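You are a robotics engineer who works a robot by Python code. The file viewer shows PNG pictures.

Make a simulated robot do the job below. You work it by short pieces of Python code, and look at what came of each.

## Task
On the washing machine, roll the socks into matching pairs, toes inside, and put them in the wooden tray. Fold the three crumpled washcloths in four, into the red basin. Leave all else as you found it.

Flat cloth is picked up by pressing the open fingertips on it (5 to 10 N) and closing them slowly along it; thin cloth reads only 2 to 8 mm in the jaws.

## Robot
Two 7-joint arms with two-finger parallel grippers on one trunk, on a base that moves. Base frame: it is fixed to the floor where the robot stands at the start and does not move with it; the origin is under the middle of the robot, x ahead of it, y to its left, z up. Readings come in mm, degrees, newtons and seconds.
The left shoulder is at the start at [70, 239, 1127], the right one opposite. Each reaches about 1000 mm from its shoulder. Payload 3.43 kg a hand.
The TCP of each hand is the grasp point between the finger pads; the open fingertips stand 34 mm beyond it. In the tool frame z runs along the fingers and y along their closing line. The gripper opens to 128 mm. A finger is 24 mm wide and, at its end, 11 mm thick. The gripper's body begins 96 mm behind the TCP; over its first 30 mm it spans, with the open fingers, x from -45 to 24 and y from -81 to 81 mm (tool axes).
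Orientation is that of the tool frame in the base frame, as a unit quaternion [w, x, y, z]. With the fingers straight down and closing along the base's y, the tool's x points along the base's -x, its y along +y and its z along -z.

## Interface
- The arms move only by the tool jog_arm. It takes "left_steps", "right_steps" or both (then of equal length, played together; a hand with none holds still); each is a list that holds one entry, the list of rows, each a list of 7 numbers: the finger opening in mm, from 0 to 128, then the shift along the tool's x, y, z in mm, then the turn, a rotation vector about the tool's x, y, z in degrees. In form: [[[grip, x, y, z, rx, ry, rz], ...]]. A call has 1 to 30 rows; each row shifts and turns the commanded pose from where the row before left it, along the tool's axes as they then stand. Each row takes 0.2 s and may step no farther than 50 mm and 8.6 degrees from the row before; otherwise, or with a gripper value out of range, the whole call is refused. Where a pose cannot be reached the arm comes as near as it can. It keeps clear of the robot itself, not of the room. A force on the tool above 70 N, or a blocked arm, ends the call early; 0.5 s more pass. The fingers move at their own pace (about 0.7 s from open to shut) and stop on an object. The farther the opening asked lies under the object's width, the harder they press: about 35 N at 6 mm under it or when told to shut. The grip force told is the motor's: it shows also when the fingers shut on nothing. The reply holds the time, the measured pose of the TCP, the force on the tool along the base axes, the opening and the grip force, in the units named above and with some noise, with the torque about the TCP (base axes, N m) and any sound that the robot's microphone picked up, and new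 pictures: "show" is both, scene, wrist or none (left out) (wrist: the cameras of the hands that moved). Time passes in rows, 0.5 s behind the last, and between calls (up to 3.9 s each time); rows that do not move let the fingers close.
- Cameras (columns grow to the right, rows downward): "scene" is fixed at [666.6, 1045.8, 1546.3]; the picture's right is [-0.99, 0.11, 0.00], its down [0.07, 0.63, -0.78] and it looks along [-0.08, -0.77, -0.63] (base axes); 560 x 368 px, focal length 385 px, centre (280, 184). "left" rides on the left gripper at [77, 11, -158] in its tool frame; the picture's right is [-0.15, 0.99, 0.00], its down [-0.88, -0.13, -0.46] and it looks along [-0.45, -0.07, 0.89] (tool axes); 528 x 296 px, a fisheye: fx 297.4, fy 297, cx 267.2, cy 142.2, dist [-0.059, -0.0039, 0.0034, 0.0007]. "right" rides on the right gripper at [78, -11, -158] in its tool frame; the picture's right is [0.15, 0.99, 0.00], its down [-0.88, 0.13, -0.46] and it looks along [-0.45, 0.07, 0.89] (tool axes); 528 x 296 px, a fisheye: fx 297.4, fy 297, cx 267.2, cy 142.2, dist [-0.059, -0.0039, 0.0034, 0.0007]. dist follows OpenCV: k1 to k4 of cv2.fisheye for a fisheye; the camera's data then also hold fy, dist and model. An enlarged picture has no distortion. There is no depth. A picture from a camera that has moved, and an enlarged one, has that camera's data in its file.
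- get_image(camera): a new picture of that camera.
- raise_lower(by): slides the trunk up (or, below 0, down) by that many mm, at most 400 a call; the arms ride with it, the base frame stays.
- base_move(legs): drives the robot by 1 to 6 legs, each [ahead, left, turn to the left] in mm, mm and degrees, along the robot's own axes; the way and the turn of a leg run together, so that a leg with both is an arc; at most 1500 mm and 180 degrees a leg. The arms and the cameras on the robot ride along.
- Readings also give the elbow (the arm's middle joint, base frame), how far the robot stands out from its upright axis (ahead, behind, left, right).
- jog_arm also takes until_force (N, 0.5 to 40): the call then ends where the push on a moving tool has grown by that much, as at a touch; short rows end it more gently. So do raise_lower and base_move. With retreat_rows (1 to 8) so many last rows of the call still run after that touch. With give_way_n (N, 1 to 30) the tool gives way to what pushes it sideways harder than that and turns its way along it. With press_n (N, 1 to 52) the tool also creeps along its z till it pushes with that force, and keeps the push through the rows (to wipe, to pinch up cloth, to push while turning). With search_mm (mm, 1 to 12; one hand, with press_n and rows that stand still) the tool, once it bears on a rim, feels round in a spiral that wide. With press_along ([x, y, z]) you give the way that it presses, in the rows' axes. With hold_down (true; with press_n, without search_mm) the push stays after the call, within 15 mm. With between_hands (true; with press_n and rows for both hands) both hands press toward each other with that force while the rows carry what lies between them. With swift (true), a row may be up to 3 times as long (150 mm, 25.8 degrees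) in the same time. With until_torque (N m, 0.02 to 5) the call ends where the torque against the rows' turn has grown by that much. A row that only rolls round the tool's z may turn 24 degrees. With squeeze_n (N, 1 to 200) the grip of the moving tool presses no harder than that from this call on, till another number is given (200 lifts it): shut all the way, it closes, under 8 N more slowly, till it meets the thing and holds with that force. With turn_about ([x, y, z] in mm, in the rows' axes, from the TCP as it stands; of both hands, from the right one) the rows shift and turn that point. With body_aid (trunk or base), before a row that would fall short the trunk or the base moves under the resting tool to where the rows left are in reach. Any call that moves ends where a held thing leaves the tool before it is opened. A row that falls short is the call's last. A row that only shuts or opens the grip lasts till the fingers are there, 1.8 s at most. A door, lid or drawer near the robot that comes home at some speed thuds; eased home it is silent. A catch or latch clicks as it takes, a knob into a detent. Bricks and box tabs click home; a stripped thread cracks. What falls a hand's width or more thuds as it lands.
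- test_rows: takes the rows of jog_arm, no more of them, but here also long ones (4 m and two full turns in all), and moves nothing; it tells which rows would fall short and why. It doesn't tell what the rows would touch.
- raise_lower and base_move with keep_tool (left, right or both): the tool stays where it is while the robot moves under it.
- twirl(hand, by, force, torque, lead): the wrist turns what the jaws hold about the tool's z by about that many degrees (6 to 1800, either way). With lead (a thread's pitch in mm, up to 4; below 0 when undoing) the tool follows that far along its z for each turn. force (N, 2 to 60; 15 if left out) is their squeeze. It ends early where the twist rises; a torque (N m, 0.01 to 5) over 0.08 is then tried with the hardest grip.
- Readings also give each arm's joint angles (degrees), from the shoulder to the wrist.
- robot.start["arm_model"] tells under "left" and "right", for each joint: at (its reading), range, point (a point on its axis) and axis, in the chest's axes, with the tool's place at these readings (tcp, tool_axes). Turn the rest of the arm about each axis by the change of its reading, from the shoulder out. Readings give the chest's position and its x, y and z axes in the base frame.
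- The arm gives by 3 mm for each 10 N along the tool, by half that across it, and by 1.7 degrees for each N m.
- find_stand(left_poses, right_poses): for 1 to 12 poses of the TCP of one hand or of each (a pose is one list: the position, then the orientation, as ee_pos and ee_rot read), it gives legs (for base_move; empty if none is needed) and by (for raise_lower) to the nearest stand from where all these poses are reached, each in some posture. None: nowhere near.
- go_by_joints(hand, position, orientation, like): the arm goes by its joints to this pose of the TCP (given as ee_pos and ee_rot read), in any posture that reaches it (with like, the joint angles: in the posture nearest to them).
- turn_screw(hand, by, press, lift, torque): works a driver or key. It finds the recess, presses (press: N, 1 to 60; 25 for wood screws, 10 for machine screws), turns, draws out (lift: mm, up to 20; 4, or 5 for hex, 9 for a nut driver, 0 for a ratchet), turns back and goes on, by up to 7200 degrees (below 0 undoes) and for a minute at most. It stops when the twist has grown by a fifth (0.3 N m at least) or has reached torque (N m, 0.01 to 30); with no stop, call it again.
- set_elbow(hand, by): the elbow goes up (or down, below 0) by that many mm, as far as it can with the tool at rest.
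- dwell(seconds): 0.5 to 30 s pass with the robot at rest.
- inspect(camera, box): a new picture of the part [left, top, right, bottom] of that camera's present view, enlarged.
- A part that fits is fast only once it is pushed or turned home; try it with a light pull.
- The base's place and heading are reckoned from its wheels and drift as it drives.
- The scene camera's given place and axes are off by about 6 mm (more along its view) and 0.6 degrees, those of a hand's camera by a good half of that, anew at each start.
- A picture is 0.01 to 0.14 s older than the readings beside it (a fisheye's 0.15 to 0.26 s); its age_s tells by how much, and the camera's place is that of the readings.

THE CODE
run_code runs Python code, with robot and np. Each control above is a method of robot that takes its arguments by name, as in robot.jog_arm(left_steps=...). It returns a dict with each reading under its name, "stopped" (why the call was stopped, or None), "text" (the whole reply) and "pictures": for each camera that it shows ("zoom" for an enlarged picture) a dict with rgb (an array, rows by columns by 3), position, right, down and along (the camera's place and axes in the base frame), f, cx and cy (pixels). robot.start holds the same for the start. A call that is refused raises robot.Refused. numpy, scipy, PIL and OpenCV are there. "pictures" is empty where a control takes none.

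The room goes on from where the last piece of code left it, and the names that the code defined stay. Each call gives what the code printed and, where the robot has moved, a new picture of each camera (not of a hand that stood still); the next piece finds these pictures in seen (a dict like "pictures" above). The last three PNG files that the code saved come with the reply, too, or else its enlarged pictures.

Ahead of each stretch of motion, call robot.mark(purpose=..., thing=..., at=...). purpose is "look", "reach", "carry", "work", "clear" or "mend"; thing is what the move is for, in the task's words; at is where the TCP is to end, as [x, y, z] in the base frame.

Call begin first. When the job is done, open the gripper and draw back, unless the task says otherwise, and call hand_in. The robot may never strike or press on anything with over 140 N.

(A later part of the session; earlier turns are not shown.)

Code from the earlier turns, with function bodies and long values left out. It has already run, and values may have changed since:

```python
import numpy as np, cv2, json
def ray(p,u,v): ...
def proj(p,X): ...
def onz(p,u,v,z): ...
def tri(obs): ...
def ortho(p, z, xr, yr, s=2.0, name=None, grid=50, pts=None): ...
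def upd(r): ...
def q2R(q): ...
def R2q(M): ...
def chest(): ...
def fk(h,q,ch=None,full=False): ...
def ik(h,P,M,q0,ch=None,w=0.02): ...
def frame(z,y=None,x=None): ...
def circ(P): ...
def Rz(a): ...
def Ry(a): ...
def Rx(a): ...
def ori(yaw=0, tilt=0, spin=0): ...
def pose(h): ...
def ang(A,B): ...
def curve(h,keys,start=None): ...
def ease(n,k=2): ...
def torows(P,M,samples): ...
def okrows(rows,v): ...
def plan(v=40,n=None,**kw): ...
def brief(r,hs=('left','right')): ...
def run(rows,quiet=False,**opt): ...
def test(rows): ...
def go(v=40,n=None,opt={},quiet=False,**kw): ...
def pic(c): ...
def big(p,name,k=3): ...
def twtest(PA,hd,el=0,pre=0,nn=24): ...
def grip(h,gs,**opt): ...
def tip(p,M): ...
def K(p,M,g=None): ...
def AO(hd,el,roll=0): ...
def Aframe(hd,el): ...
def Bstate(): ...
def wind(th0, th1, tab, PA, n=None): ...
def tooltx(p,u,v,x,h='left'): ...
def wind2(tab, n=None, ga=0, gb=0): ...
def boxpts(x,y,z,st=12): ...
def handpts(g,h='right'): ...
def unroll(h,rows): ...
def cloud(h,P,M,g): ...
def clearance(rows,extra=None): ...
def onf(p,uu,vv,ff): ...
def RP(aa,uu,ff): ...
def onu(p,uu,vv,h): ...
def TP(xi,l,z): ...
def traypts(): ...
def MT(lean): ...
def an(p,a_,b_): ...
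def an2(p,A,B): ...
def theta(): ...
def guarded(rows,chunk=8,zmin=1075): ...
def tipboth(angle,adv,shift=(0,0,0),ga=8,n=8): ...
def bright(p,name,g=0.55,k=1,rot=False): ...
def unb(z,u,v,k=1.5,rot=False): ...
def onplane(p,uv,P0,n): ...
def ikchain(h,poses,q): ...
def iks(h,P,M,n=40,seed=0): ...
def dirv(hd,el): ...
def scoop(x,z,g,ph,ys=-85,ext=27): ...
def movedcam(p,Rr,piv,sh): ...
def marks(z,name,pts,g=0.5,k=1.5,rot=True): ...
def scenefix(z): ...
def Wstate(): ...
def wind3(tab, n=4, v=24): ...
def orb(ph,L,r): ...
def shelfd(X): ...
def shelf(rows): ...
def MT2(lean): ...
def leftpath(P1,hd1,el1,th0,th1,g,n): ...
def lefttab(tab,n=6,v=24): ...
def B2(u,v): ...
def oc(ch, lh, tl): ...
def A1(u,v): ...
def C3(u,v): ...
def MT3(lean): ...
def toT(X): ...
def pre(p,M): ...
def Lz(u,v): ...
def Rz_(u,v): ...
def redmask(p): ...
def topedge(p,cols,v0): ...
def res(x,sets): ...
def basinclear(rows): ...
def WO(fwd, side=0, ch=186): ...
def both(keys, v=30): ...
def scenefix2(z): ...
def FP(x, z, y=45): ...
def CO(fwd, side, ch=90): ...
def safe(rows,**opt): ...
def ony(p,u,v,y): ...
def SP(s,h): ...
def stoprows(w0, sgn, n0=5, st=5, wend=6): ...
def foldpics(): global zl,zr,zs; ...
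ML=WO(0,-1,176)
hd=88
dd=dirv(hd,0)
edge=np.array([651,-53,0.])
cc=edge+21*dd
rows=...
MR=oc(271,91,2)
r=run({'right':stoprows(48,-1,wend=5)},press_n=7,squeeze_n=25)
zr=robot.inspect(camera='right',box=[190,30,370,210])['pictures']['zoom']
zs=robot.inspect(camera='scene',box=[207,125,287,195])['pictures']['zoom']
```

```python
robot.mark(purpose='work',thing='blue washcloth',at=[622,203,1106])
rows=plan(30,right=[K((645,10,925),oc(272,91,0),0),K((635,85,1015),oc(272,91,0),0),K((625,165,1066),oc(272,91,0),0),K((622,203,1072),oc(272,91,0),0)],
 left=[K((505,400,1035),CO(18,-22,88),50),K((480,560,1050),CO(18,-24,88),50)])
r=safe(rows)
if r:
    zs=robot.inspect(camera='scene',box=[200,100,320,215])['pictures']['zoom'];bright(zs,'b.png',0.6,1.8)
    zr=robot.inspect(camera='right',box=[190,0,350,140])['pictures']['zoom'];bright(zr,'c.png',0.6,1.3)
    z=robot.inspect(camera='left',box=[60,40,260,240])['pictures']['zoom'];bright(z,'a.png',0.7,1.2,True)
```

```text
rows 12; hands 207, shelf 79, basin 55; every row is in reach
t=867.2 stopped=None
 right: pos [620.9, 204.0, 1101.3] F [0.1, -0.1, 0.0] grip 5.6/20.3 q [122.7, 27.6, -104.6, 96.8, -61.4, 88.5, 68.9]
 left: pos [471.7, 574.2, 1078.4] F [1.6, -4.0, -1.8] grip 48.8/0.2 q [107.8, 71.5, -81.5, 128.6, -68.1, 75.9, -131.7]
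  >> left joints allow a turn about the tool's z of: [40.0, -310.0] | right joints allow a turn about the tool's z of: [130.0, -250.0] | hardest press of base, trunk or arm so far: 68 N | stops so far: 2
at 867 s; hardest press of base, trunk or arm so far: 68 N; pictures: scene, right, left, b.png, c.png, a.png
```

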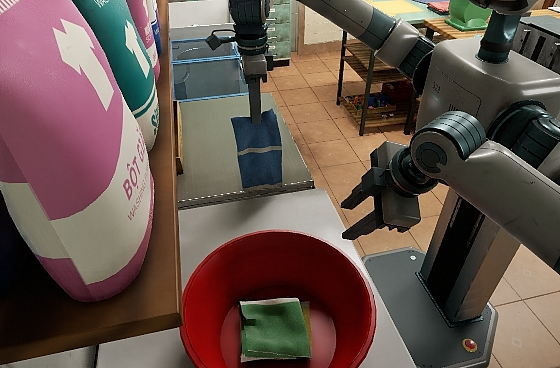

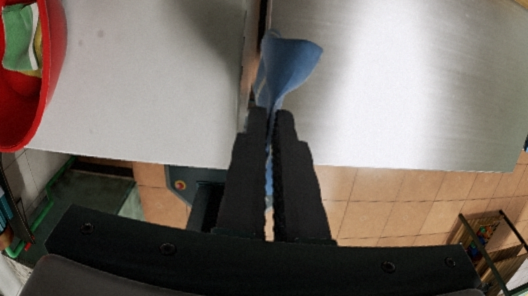

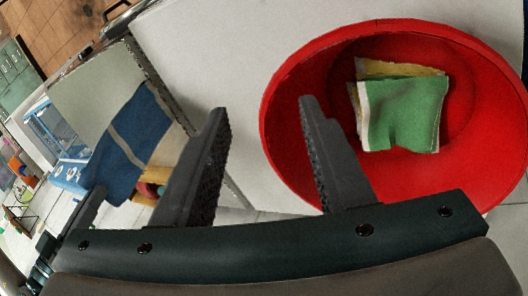

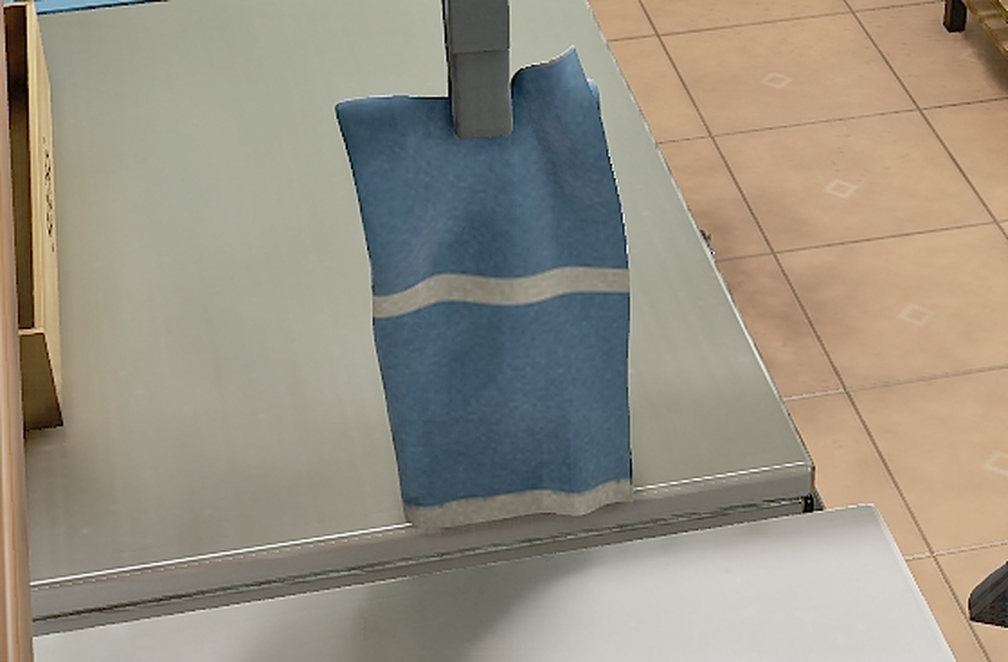

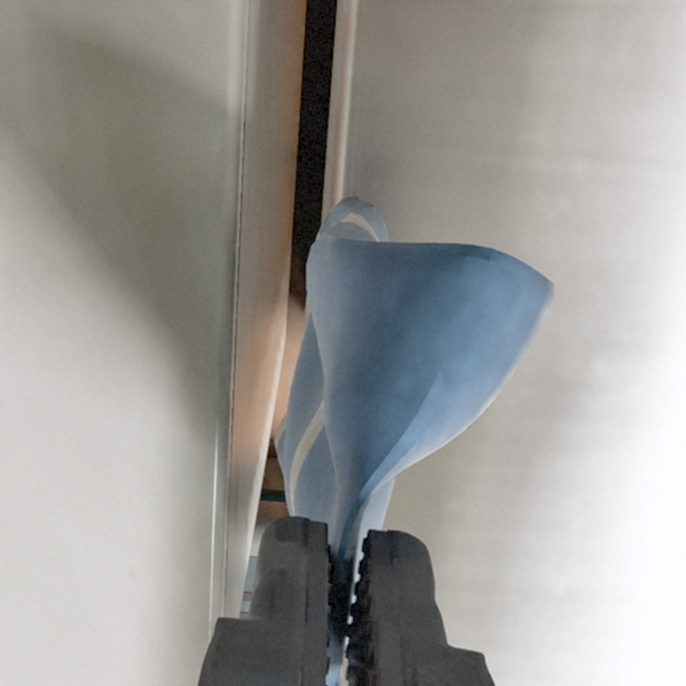

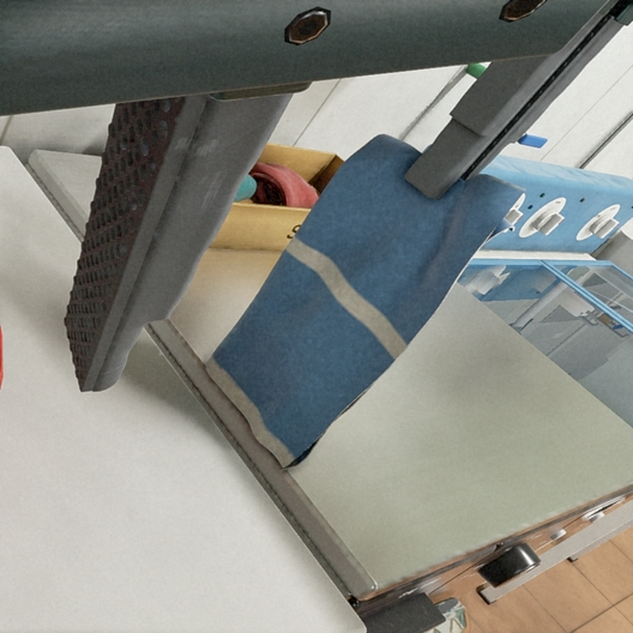

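```python
robot.mark(purpose='work',thing='blue washcloth',at=[630,402,970])
MR=oc(274,94,0)
rows=plan(16,right=[K((621,219,1066),oc(276,96,0),0),K((621,222,1044),oc(276,96,0),0),K((622,255,1034),MR,0),K((625,312,1022),oc(272,92,0),0),K((628,362,978),oc(270,90,0),0),K((630,402,935),oc(270,90,0),0)])
r=safe(rows)
if r:
    z=robot.inspect(camera='left',box=[100,40,300,240])['pictures']['zoom'];bright(z,'a.png',0.7,1.2,True)
    zs=robot.inspect(camera='scene',box=[190,160,310,250])['pictures']['zoom'];bright(zs,'b.png',0.7,1.5)
    zr=robot.inspect(camera='right',box=[220,0,440,200])['pictures']['zoom'];ortho(zr,854,(510,730),(210,450),3.5,'c.png',grid=20)
```

```text
rows 18; hands 104, shelf 74, basin 53; every row is in reach
t=871.4 stopped=None
 right: pos [630.5, 401.3, 969.1] F [0.7, -0.9, 0.1] grip 5.6/20.0 q [110.3, 3.0, -107.6, 81.1, -67.0, 77.8, 78.6]
  >> right joints allow a turn about the tool's z of: [120.0, -250.0] | hardest press of base, trunk or arm so far: 68 N | stops so far: 2
at 871 s; hardest press of base, trunk or arm so far: 68 N; pictures: scene, right, a.png, b.png, c.png
```

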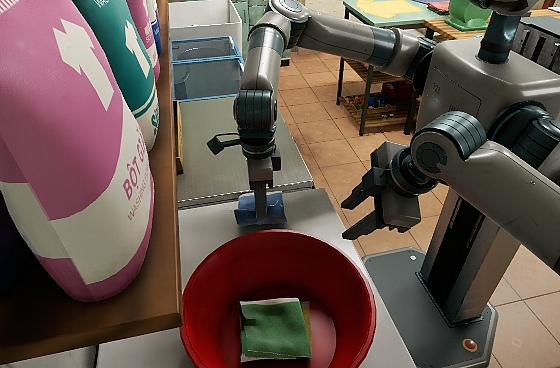

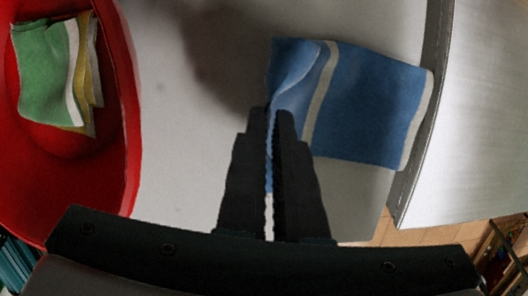

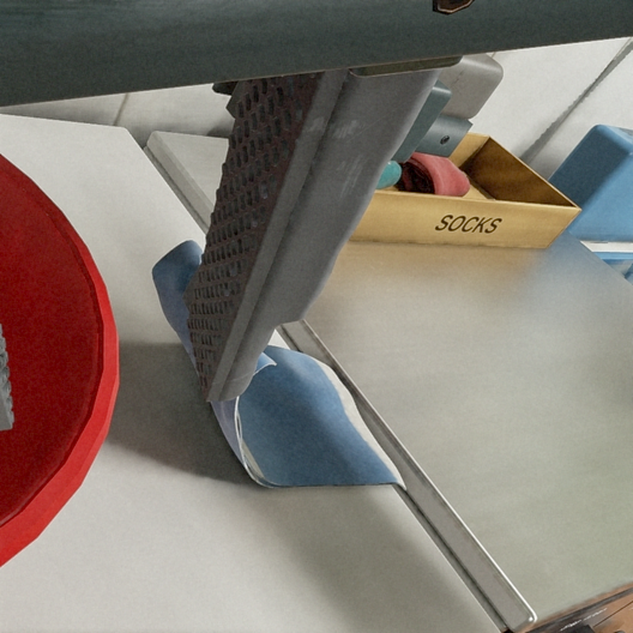

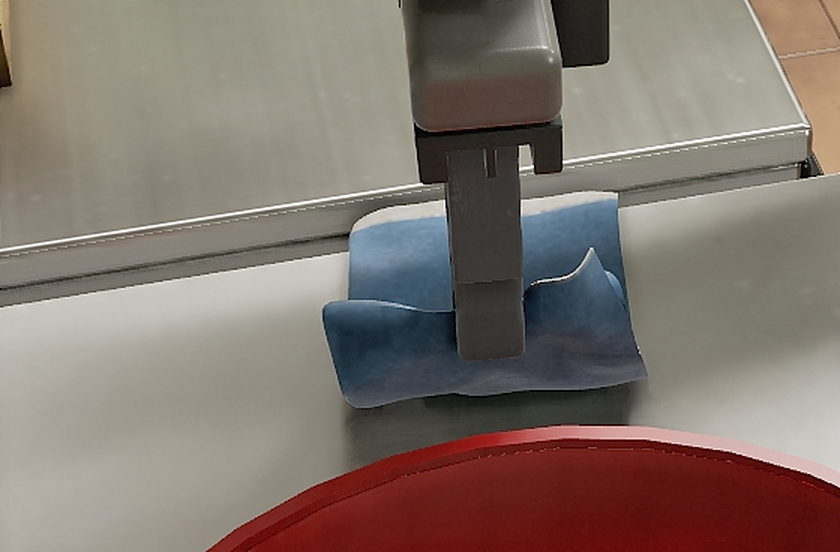

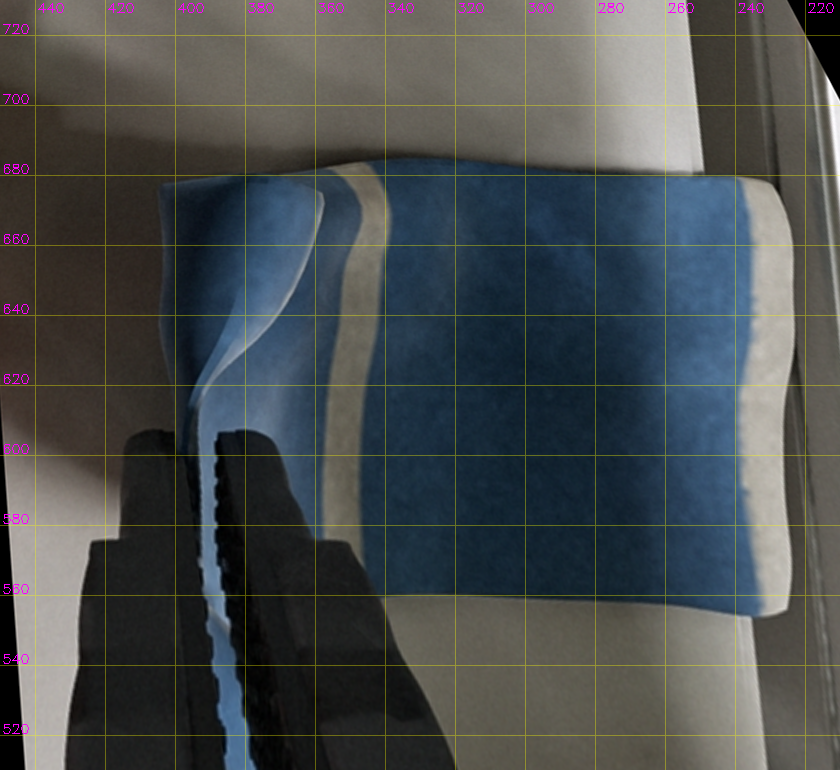

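```python
robot.mark(purpose='work',thing='blue washcloth',at=[620,263,906])
MR2=oc(268,268,8)
rows=plan(18,right=[K((627,356,940),oc(269,269,3),0),K((623,303,918),oc(268,268,6),0),K((620,259,873),MR2,0)])
r=safe(rows)
if r:
    z=robot.inspect(camera='left',box=[130,40,260,170])['pictures']['zoom'];bright(z,'a.png',0.7,1.2,True)
    zs=robot.inspect(camera='scene',box=[215,175,305,240])['pictures']['zoom'];bright(zs,'b.png',0.7,1.5)
    zr=robot.inspect(camera='right',box=[120,0,380,220])['pictures']['zoom'];ortho(zr,856,(520,720),(190,400),4,'c.png',grid=20)
```

```text
rows 10; hands 108, shelf 96, basin 61; every row is in reach
t=873.9 stopped=None
 right: pos [619.4, 263.7, 906.7] F [0.9, -0.4, 0.2] grip 5.6/20.5 q [110.2, 15.2, -115.8, 97.7, -73.2, 76.0, 83.2]
  >> right joints allow a turn about the tool's z of: [100.0, -250.0] | hardest press of base, trunk or arm so far: 68 N | stops so far: 2
at 874 s; hardest press of base, trunk or arm so far: 68 N; pictures: scene, right, a.png, b.png, c.png
```

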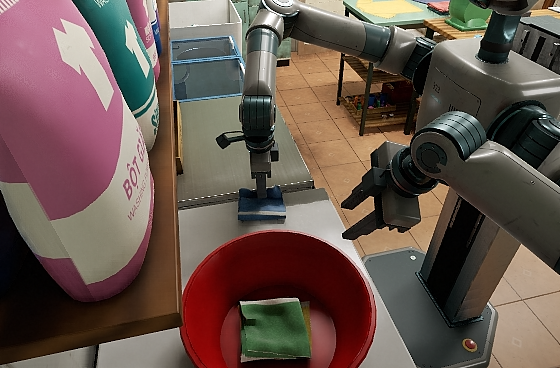

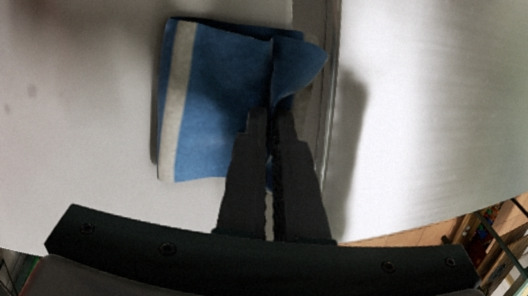

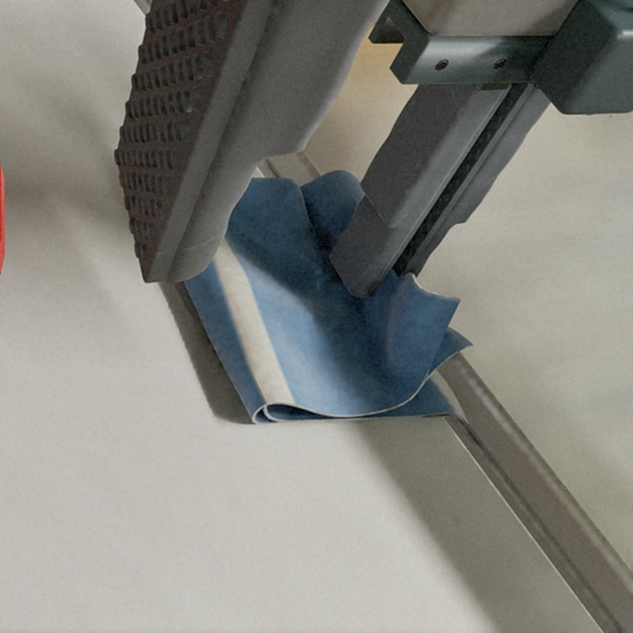

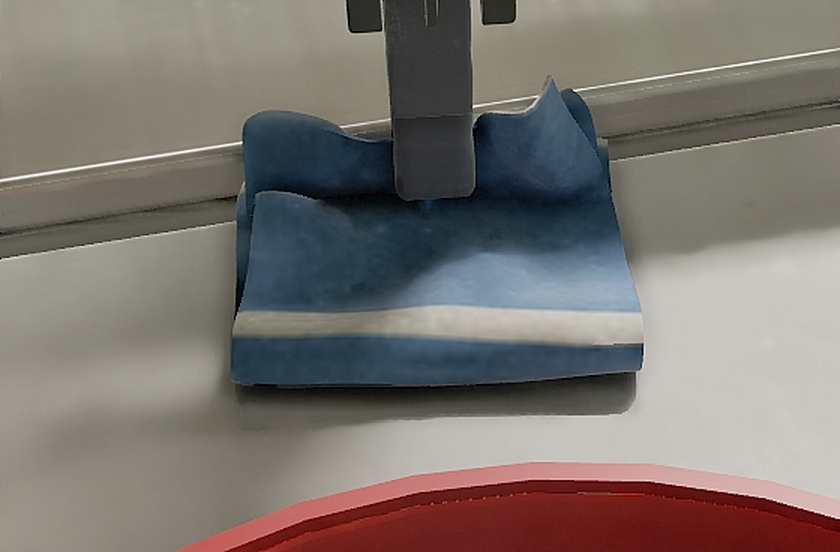

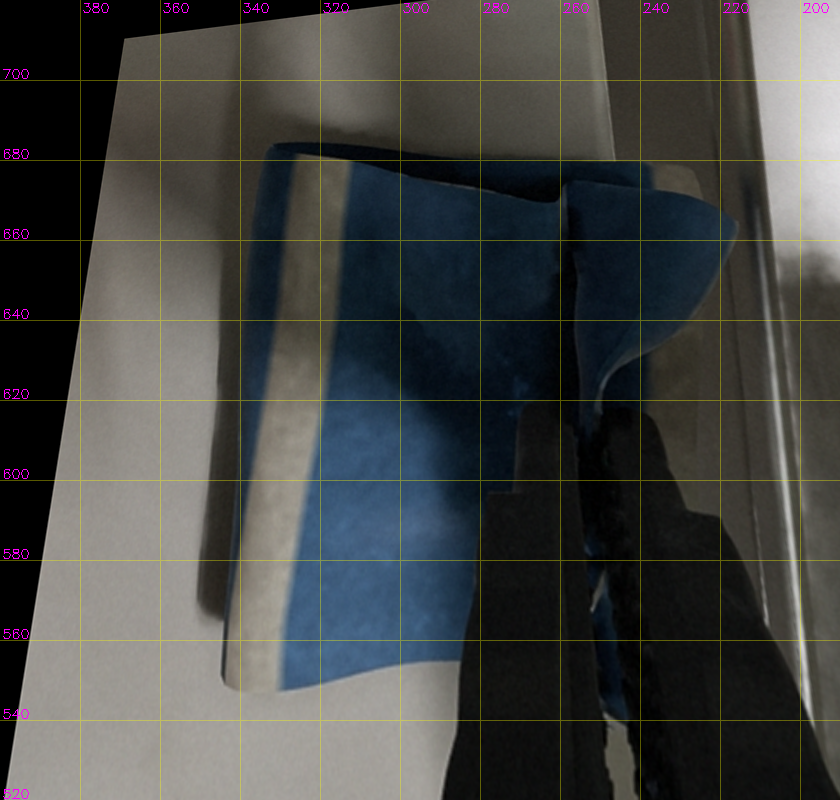

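```python
robot.mark(purpose='clear',thing='blue washcloth',at=[590,40,1040])
rows=plan(30,right=[K((620,250,874),MR2,24),K((620,239,883),MR2,48),K((619,226,928),oc(268,268,2),52),K((590,40,1005),oc(262,84,6),60)])
r=safe(rows)
robot.mark(purpose='reach',thing='blue washcloth',at=[618,322,930])
ML=CO(0,-3.5,87)
rows=plan(40,left=[K((555,435,1025),CO(8,-10,88),48),K((612,337,945),CO(0,-4,87),48),K((618,320,895),ML,48)])
r=safe(rows)
if r:
    zl=robot.inspect(camera='left',box=[130,0,370,240])['pictures']['zoom'];bright(zl,'a.png',0.7,1.2,True)
    ortho(zl,860,(520,720),(190,390),4,'c.png',grid=20)
    zs=robot.inspect(camera='scene',box=[215,175,305,240])['pictures']['zoom'];bright(zs,'b.png',0.7,1.5)
```

```text
rows 12; hands 192, shelf 125, basin 130; every row is in reach
t=876.9 stopped=None
 right: pos [589.5, 36.6, 1038.3] F [0.1, 0.9, 0.3] grip 60.1/0.1 q [124.7, 53.6, -112.3, 114.0, -67.3, 82.1, 70.0]
  >> right joints allow a turn about the tool's z of: [110.0, -240.0] | hardest press of base, trunk or arm so far: 68 N | stops so far: 2
rows 10; hands 157, shelf 114, basin 47; every row is in reach
t=880.1 stopped=None
 left: pos [617.7, 322.2, 929.0] F [1.3, -1.1, -0.7] grip 48.8/0.0 q [99.3, 17.7, -96.6, 96.3, -80.3, 81.9, -111.4]
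  >> left joints allow a turn about the tool's z of: [60.0, -310.0] | hardest press of base, trunk or arm so far: 68 N | stops so far: 2
at 880 s; hardest press of base, trunk or arm so far: 68 N; pictures: scene, right, left, a.png, c.png, b.png
```

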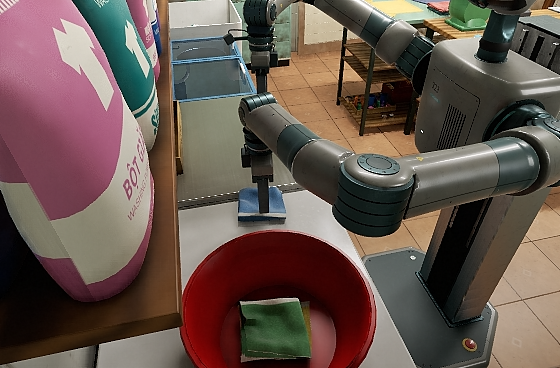

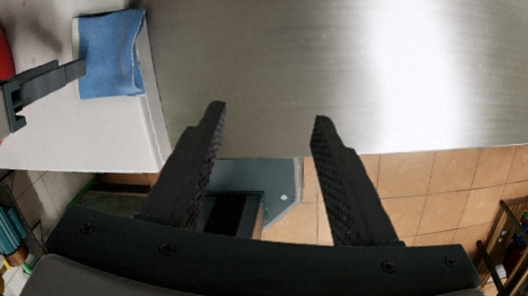

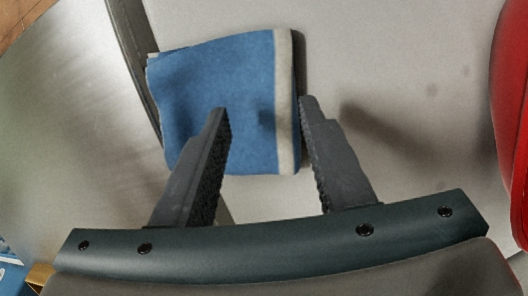

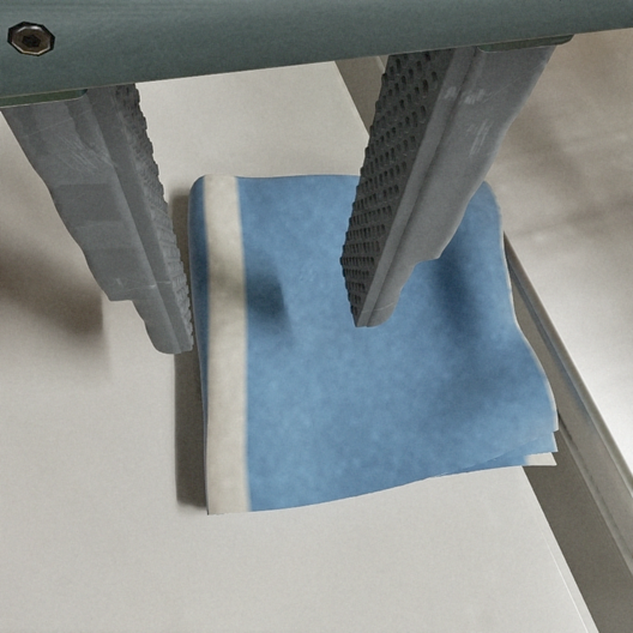

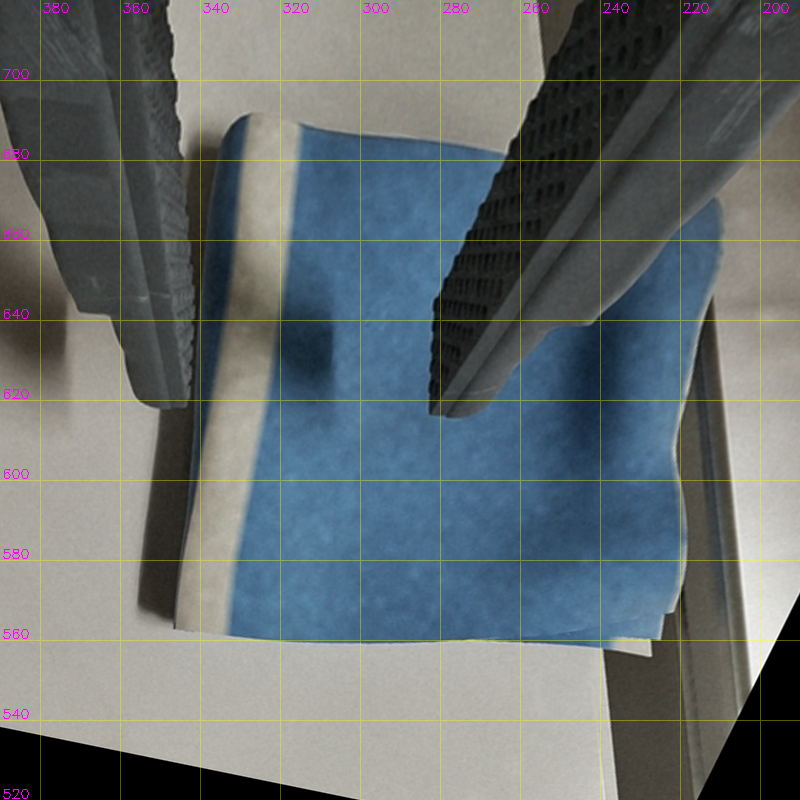

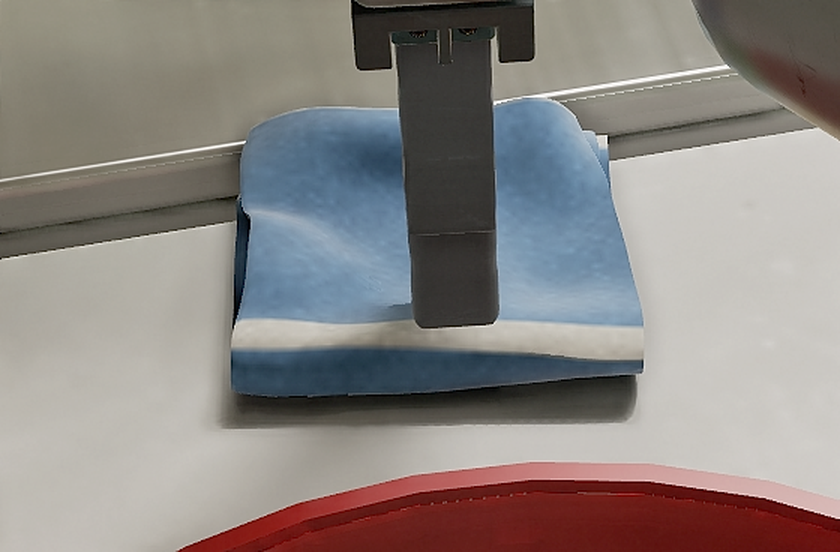

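```python
robot.mark(purpose='reach',thing='blue washcloth',at=[619,303,887])
ML=CO(0,-3.5,85)
r=run(plan(15,left=[K((621,322,857),ML,48)]),quiet=True)
r=run({'left':stoprows(48,-1)},press_n=7,squeeze_n=20)
zl=robot.inspect(camera='left',box=[130,0,370,240])['pictures']['zoom'];bright(zl,'a.png',0.7,1.2,True)
zs=robot.inspect(camera='scene',box=[215,175,305,240])['pictures']['zoom'];bright(zs,'b.png',0.7,1.5)
zb=robot.inspect(camera='scene',box=[215,275,335,368])['pictures']['zoom'];ortho(scenefix2(zb),885,(520,740),(540,740),4,'c.png',grid=20)
```

```text
t=884.9 stopped=None
 left: pos [619.8, 303.1, 888.3] F [2.9, 0.7, 7.3] grip 8.6/17.5 q [96.5, 15.0, -98.9, 94.9, -83.5, 79.0, -112.3]
  >> left joints allow a turn about the tool's z of: [60.0, -290.0] | hardest press of base, trunk or arm so far: 68 N | stops so far: 2
at 885 s; hardest press of base, trunk or arm so far: 68 N; pictures: scene, left, a.png, b.png, c.png
```

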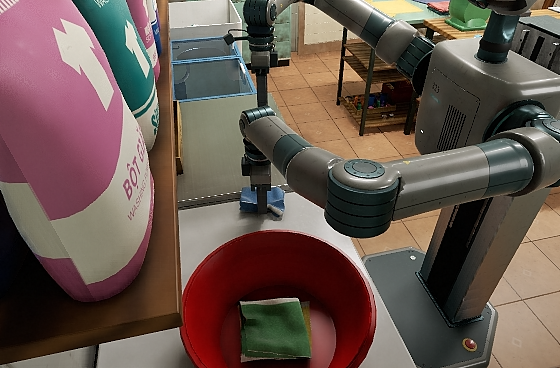

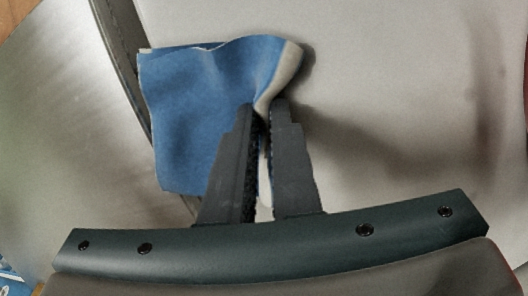

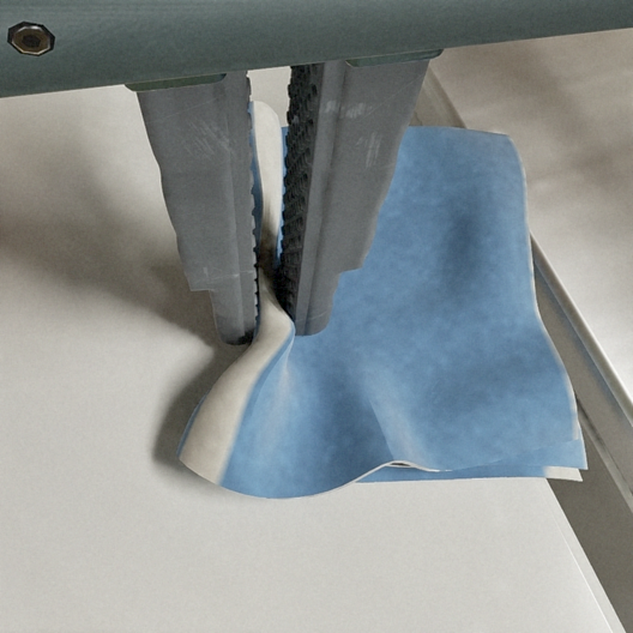

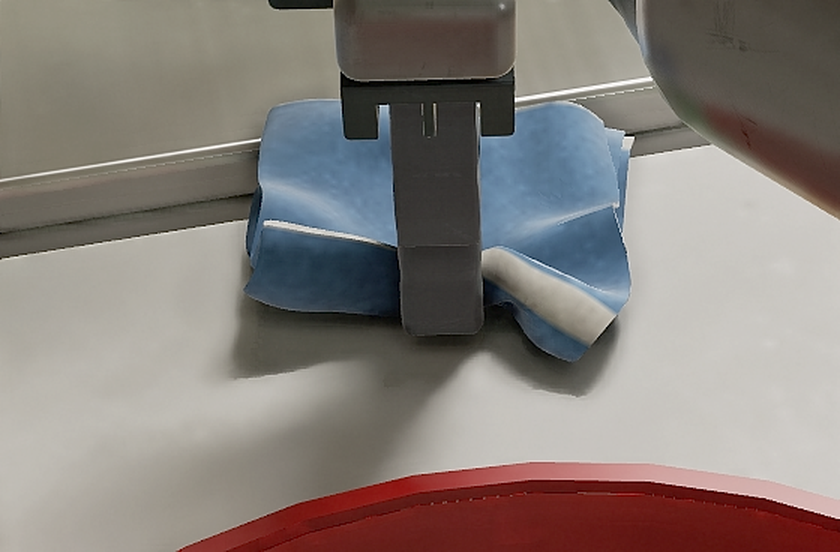

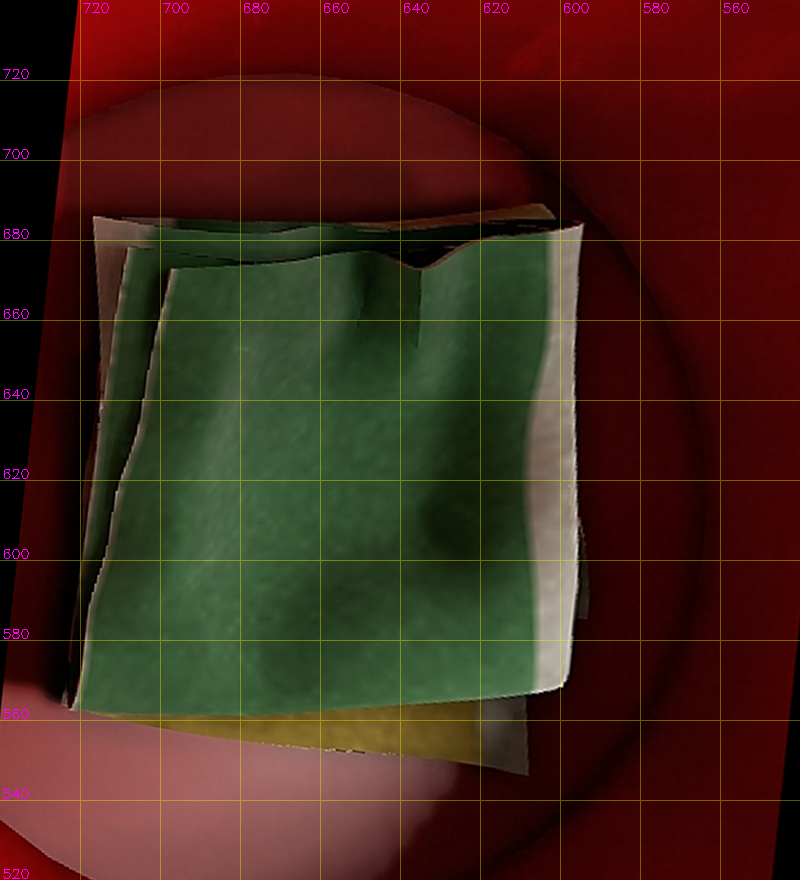

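```python
robot.mark(purpose='carry',thing='blue washcloth',at=[625,580,1040])
rows=plan(40,left=[K((620,308,935),CO(0,-2,86),0),K((620,385,1060),CO(0,0,88),0),K((622,500,1098),CO(0,0,90),0),K((624,570,1070),CO(0,-2,90),0),K((625,580,1005),CO(0,-6,90),0)])
r=safe(rows)
if r:
    pl=pic('left');ortho(pl,885,(470,770),(490,800),2.5,'a.png')
    zs=robot.inspect(camera='scene',box=[200,240,360,368])['pictures']['zoom'];bright(zs,'b.png',0.6,1.5)
    zl=robot.inspect(camera='left',box=[170,0,430,220])['pictures']['zoom'];bright(zl,'c.png',0.6,1.3)
```

```text
rows 14; hands 135, shelf 64, basin 83; every row is in reach
t=888.9 stopped=None
 left: pos [625.3, 583.4, 1034.9] F [1.4, -0.9, -0.6] grip 4.6/22.4 q [105.8, 45.0, -91.3, 94.4, -73.9, 94.6, -135.4]
  >> left joints allow a turn about the tool's z of: [30.0, -320.0] | hardest press of base, trunk or arm so far: 68 N | stops so far: 2
at 889 s; hardest press of base, trunk or arm so far: 68 N; pictures: scene, left, a.png, b.png, c.png
```

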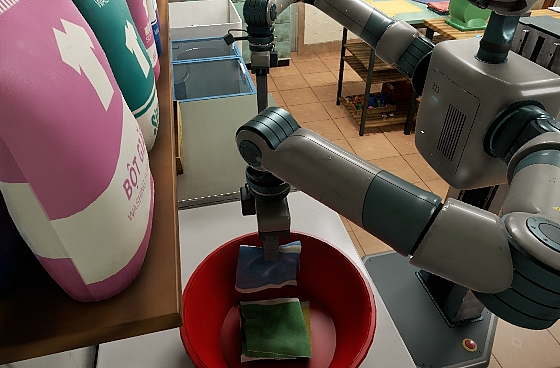

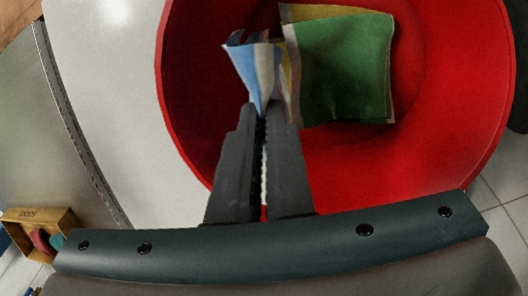

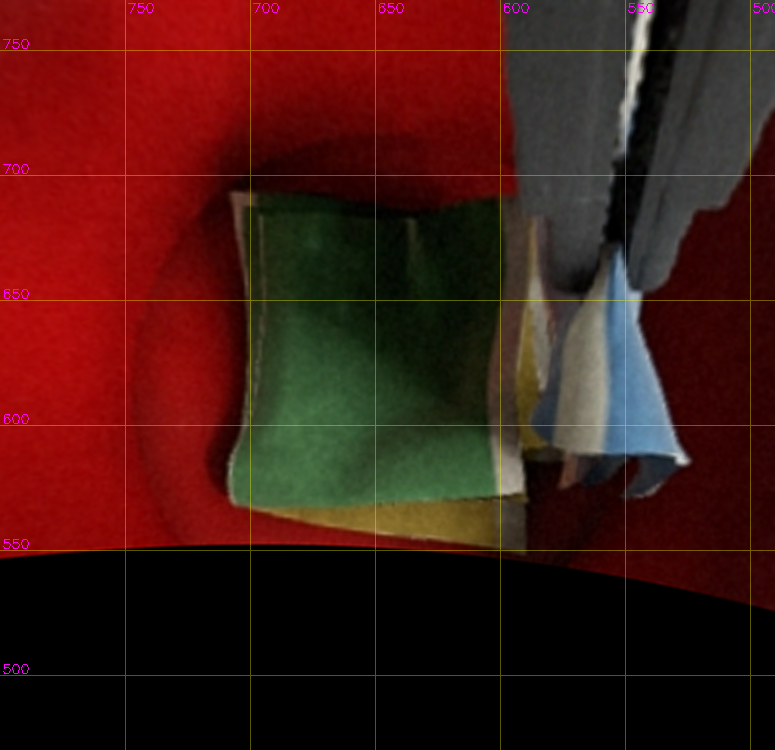

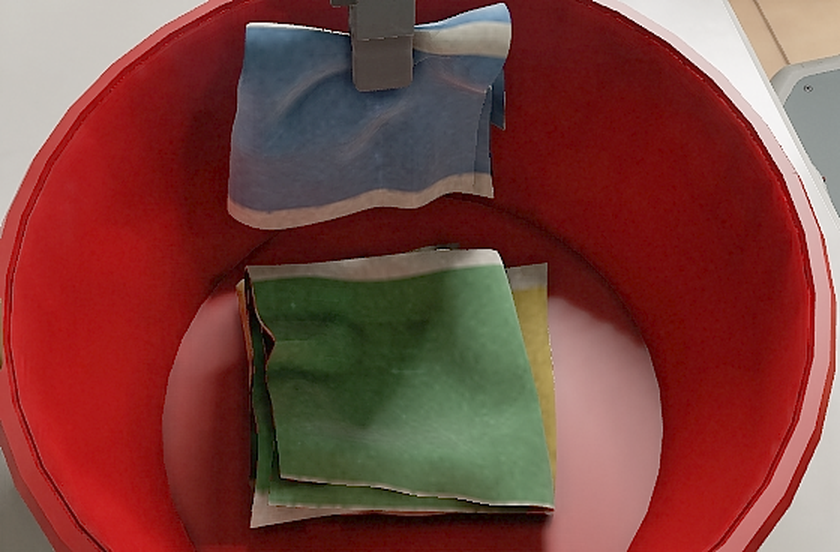

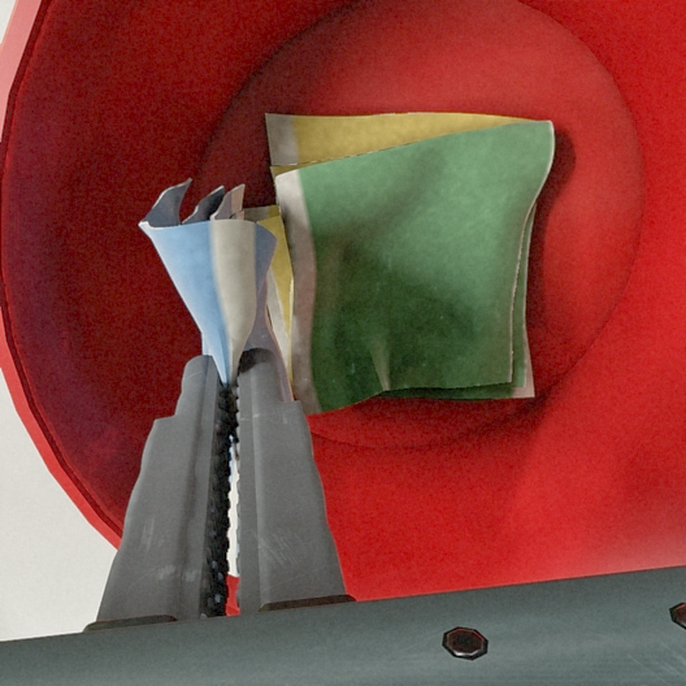

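```python
zs_=scenefix2(zs)
for a,b in [((500,250),(277,174)),((281,474),(512,383)),((553,507),(552,121)),((247,265),(300,414)),((493,195),(243,185)),((547,263),(266,114))]:
    print(tri([(zs_,*unb(zs_,*a,1.5)),(zl,*unb(zl,*b,1.3))]))
P,M=pose('left');print(P+34*M[:,2])
```

```text
(array([569.8, 593.1, 878.7]), [3.8, 3.8])
(array([676.8, 696.7, 892.6]), [5.0, 5.0])
(array([565.3, 713.2, 870. ]), [4.2, 4.2])
(array([686.9, 592.6, 887.4]), [4.0, 4.0])
(array([570.9, 579.4, 902.4]), [3.0, 3.0])
(array([545.4, 589.5, 858.3]), [3.4, 3.4])
[ 625.36789106  579.93755585 1001.07682937]
at 889 s; hardest press of base, trunk or arm so far: 68 N; pictures: none, as the robot has not moved
```

```python
robot.mark(purpose='carry',thing='blue washcloth',at=[624,684,938])
rows=plan(14,left=[K((625,581,978),CO(0,-12,90),0),K((625,613,973),CO(0,-16,90),0),K((624,650,949),CO(0,-14,90),0),K((624,679,904),CO(0,-8,90),0)])
r=safe(rows)
if r:
    zl=robot.inspect(camera='left',box=[130,0,370,240])['pictures']['zoom'];bright(zl,'a.png',0.6,1.3,True)
    zs=robot.inspect(camera='scene',box=[200,250,360,368])['pictures']['zoom'];bright(zs,'b.png',0.6,1.5)
```

```text
rows 13; hands 405, shelf 61, basin 49; every row is in reach
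t=892.1 stopped=None
 left: pos [623.2, 684.5, 937.1] F [1.6, -1.3, -0.8] grip 4.6/22.6 q [97.7, 54.7, -94.1, 91.4, -78.4, 87.6, -149.5]
  >> left joints allow a turn about the tool's z of: [20.0, -330.0] | hardest press of base, trunk or arm so far: 68 N | stops so far: 2
at 892 s; hardest press of base, trunk or arm so far: 68 N; pictures: scene, left, a.png, b.png
```

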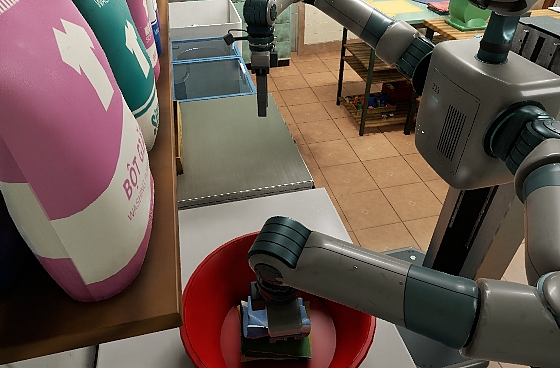

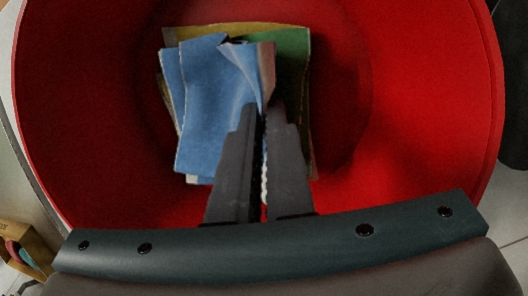

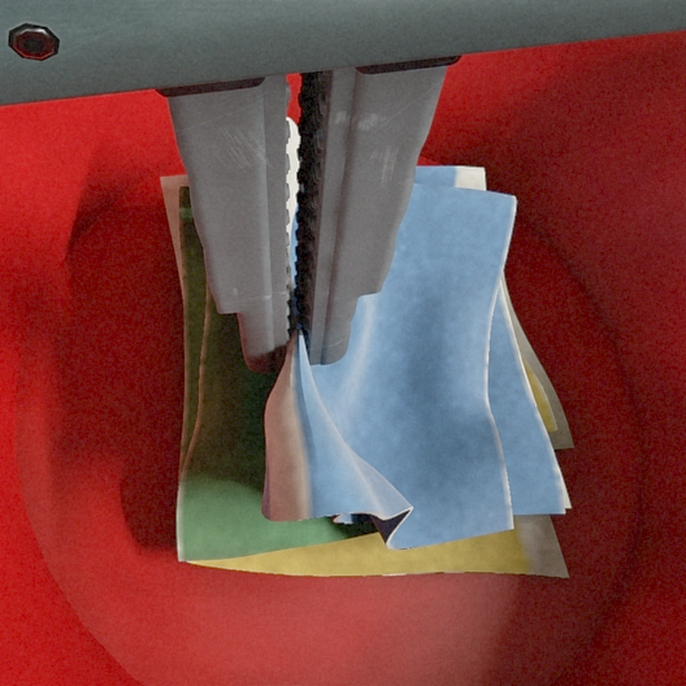

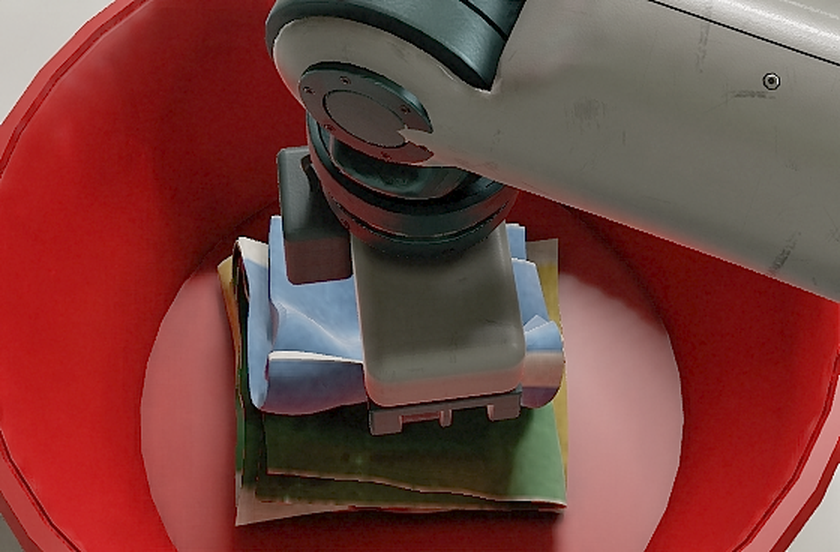

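```python
robot.mark(purpose='clear',thing='blue washcloth',at=[590,620,1090])
rows=plan(30,left=[K((624,689,905),CO(0,-5,90),26),K((624,700,913),CO(0,-2,90),50),K((622,697,965),CO(0,0,90),56),K((590,620,1056),CO(4,0,92),64)])
r=safe(rows)
if r:
    zl=robot.inspect(camera='left',box=[200,0,420,200])['pictures']['zoom'];bright(zl,'a.png',0.6,1.5,True)
    zs=robot.inspect(camera='scene',box=[215,275,335,368])['pictures']['zoom'];bright(zs,'b.png',0.6,1.8)
    ortho(zl,895,(520,740),(540,760),4,'c.png',grid=20)
```

```text
rows 8; hands 428, shelf 63, basin 38; every row is in reach
t=894.3 stopped=None
 left: pos [589.0, 618.6, 1090.3] F [2.0, -0.2, -0.9] grip 65.0/0.1 q [112.3, 49.1, -90.2, 100.6, -75.6, 101.1, -130.9]
  >> left joints allow a turn about the tool's z of: [40.0, -310.0] | hardest press of base, trunk or arm so far: 68 N | stops so far: 2
at 894 s; hardest press of base, trunk or arm so far: 68 N; pictures: scene, left, a.png, b.png, c.png
```

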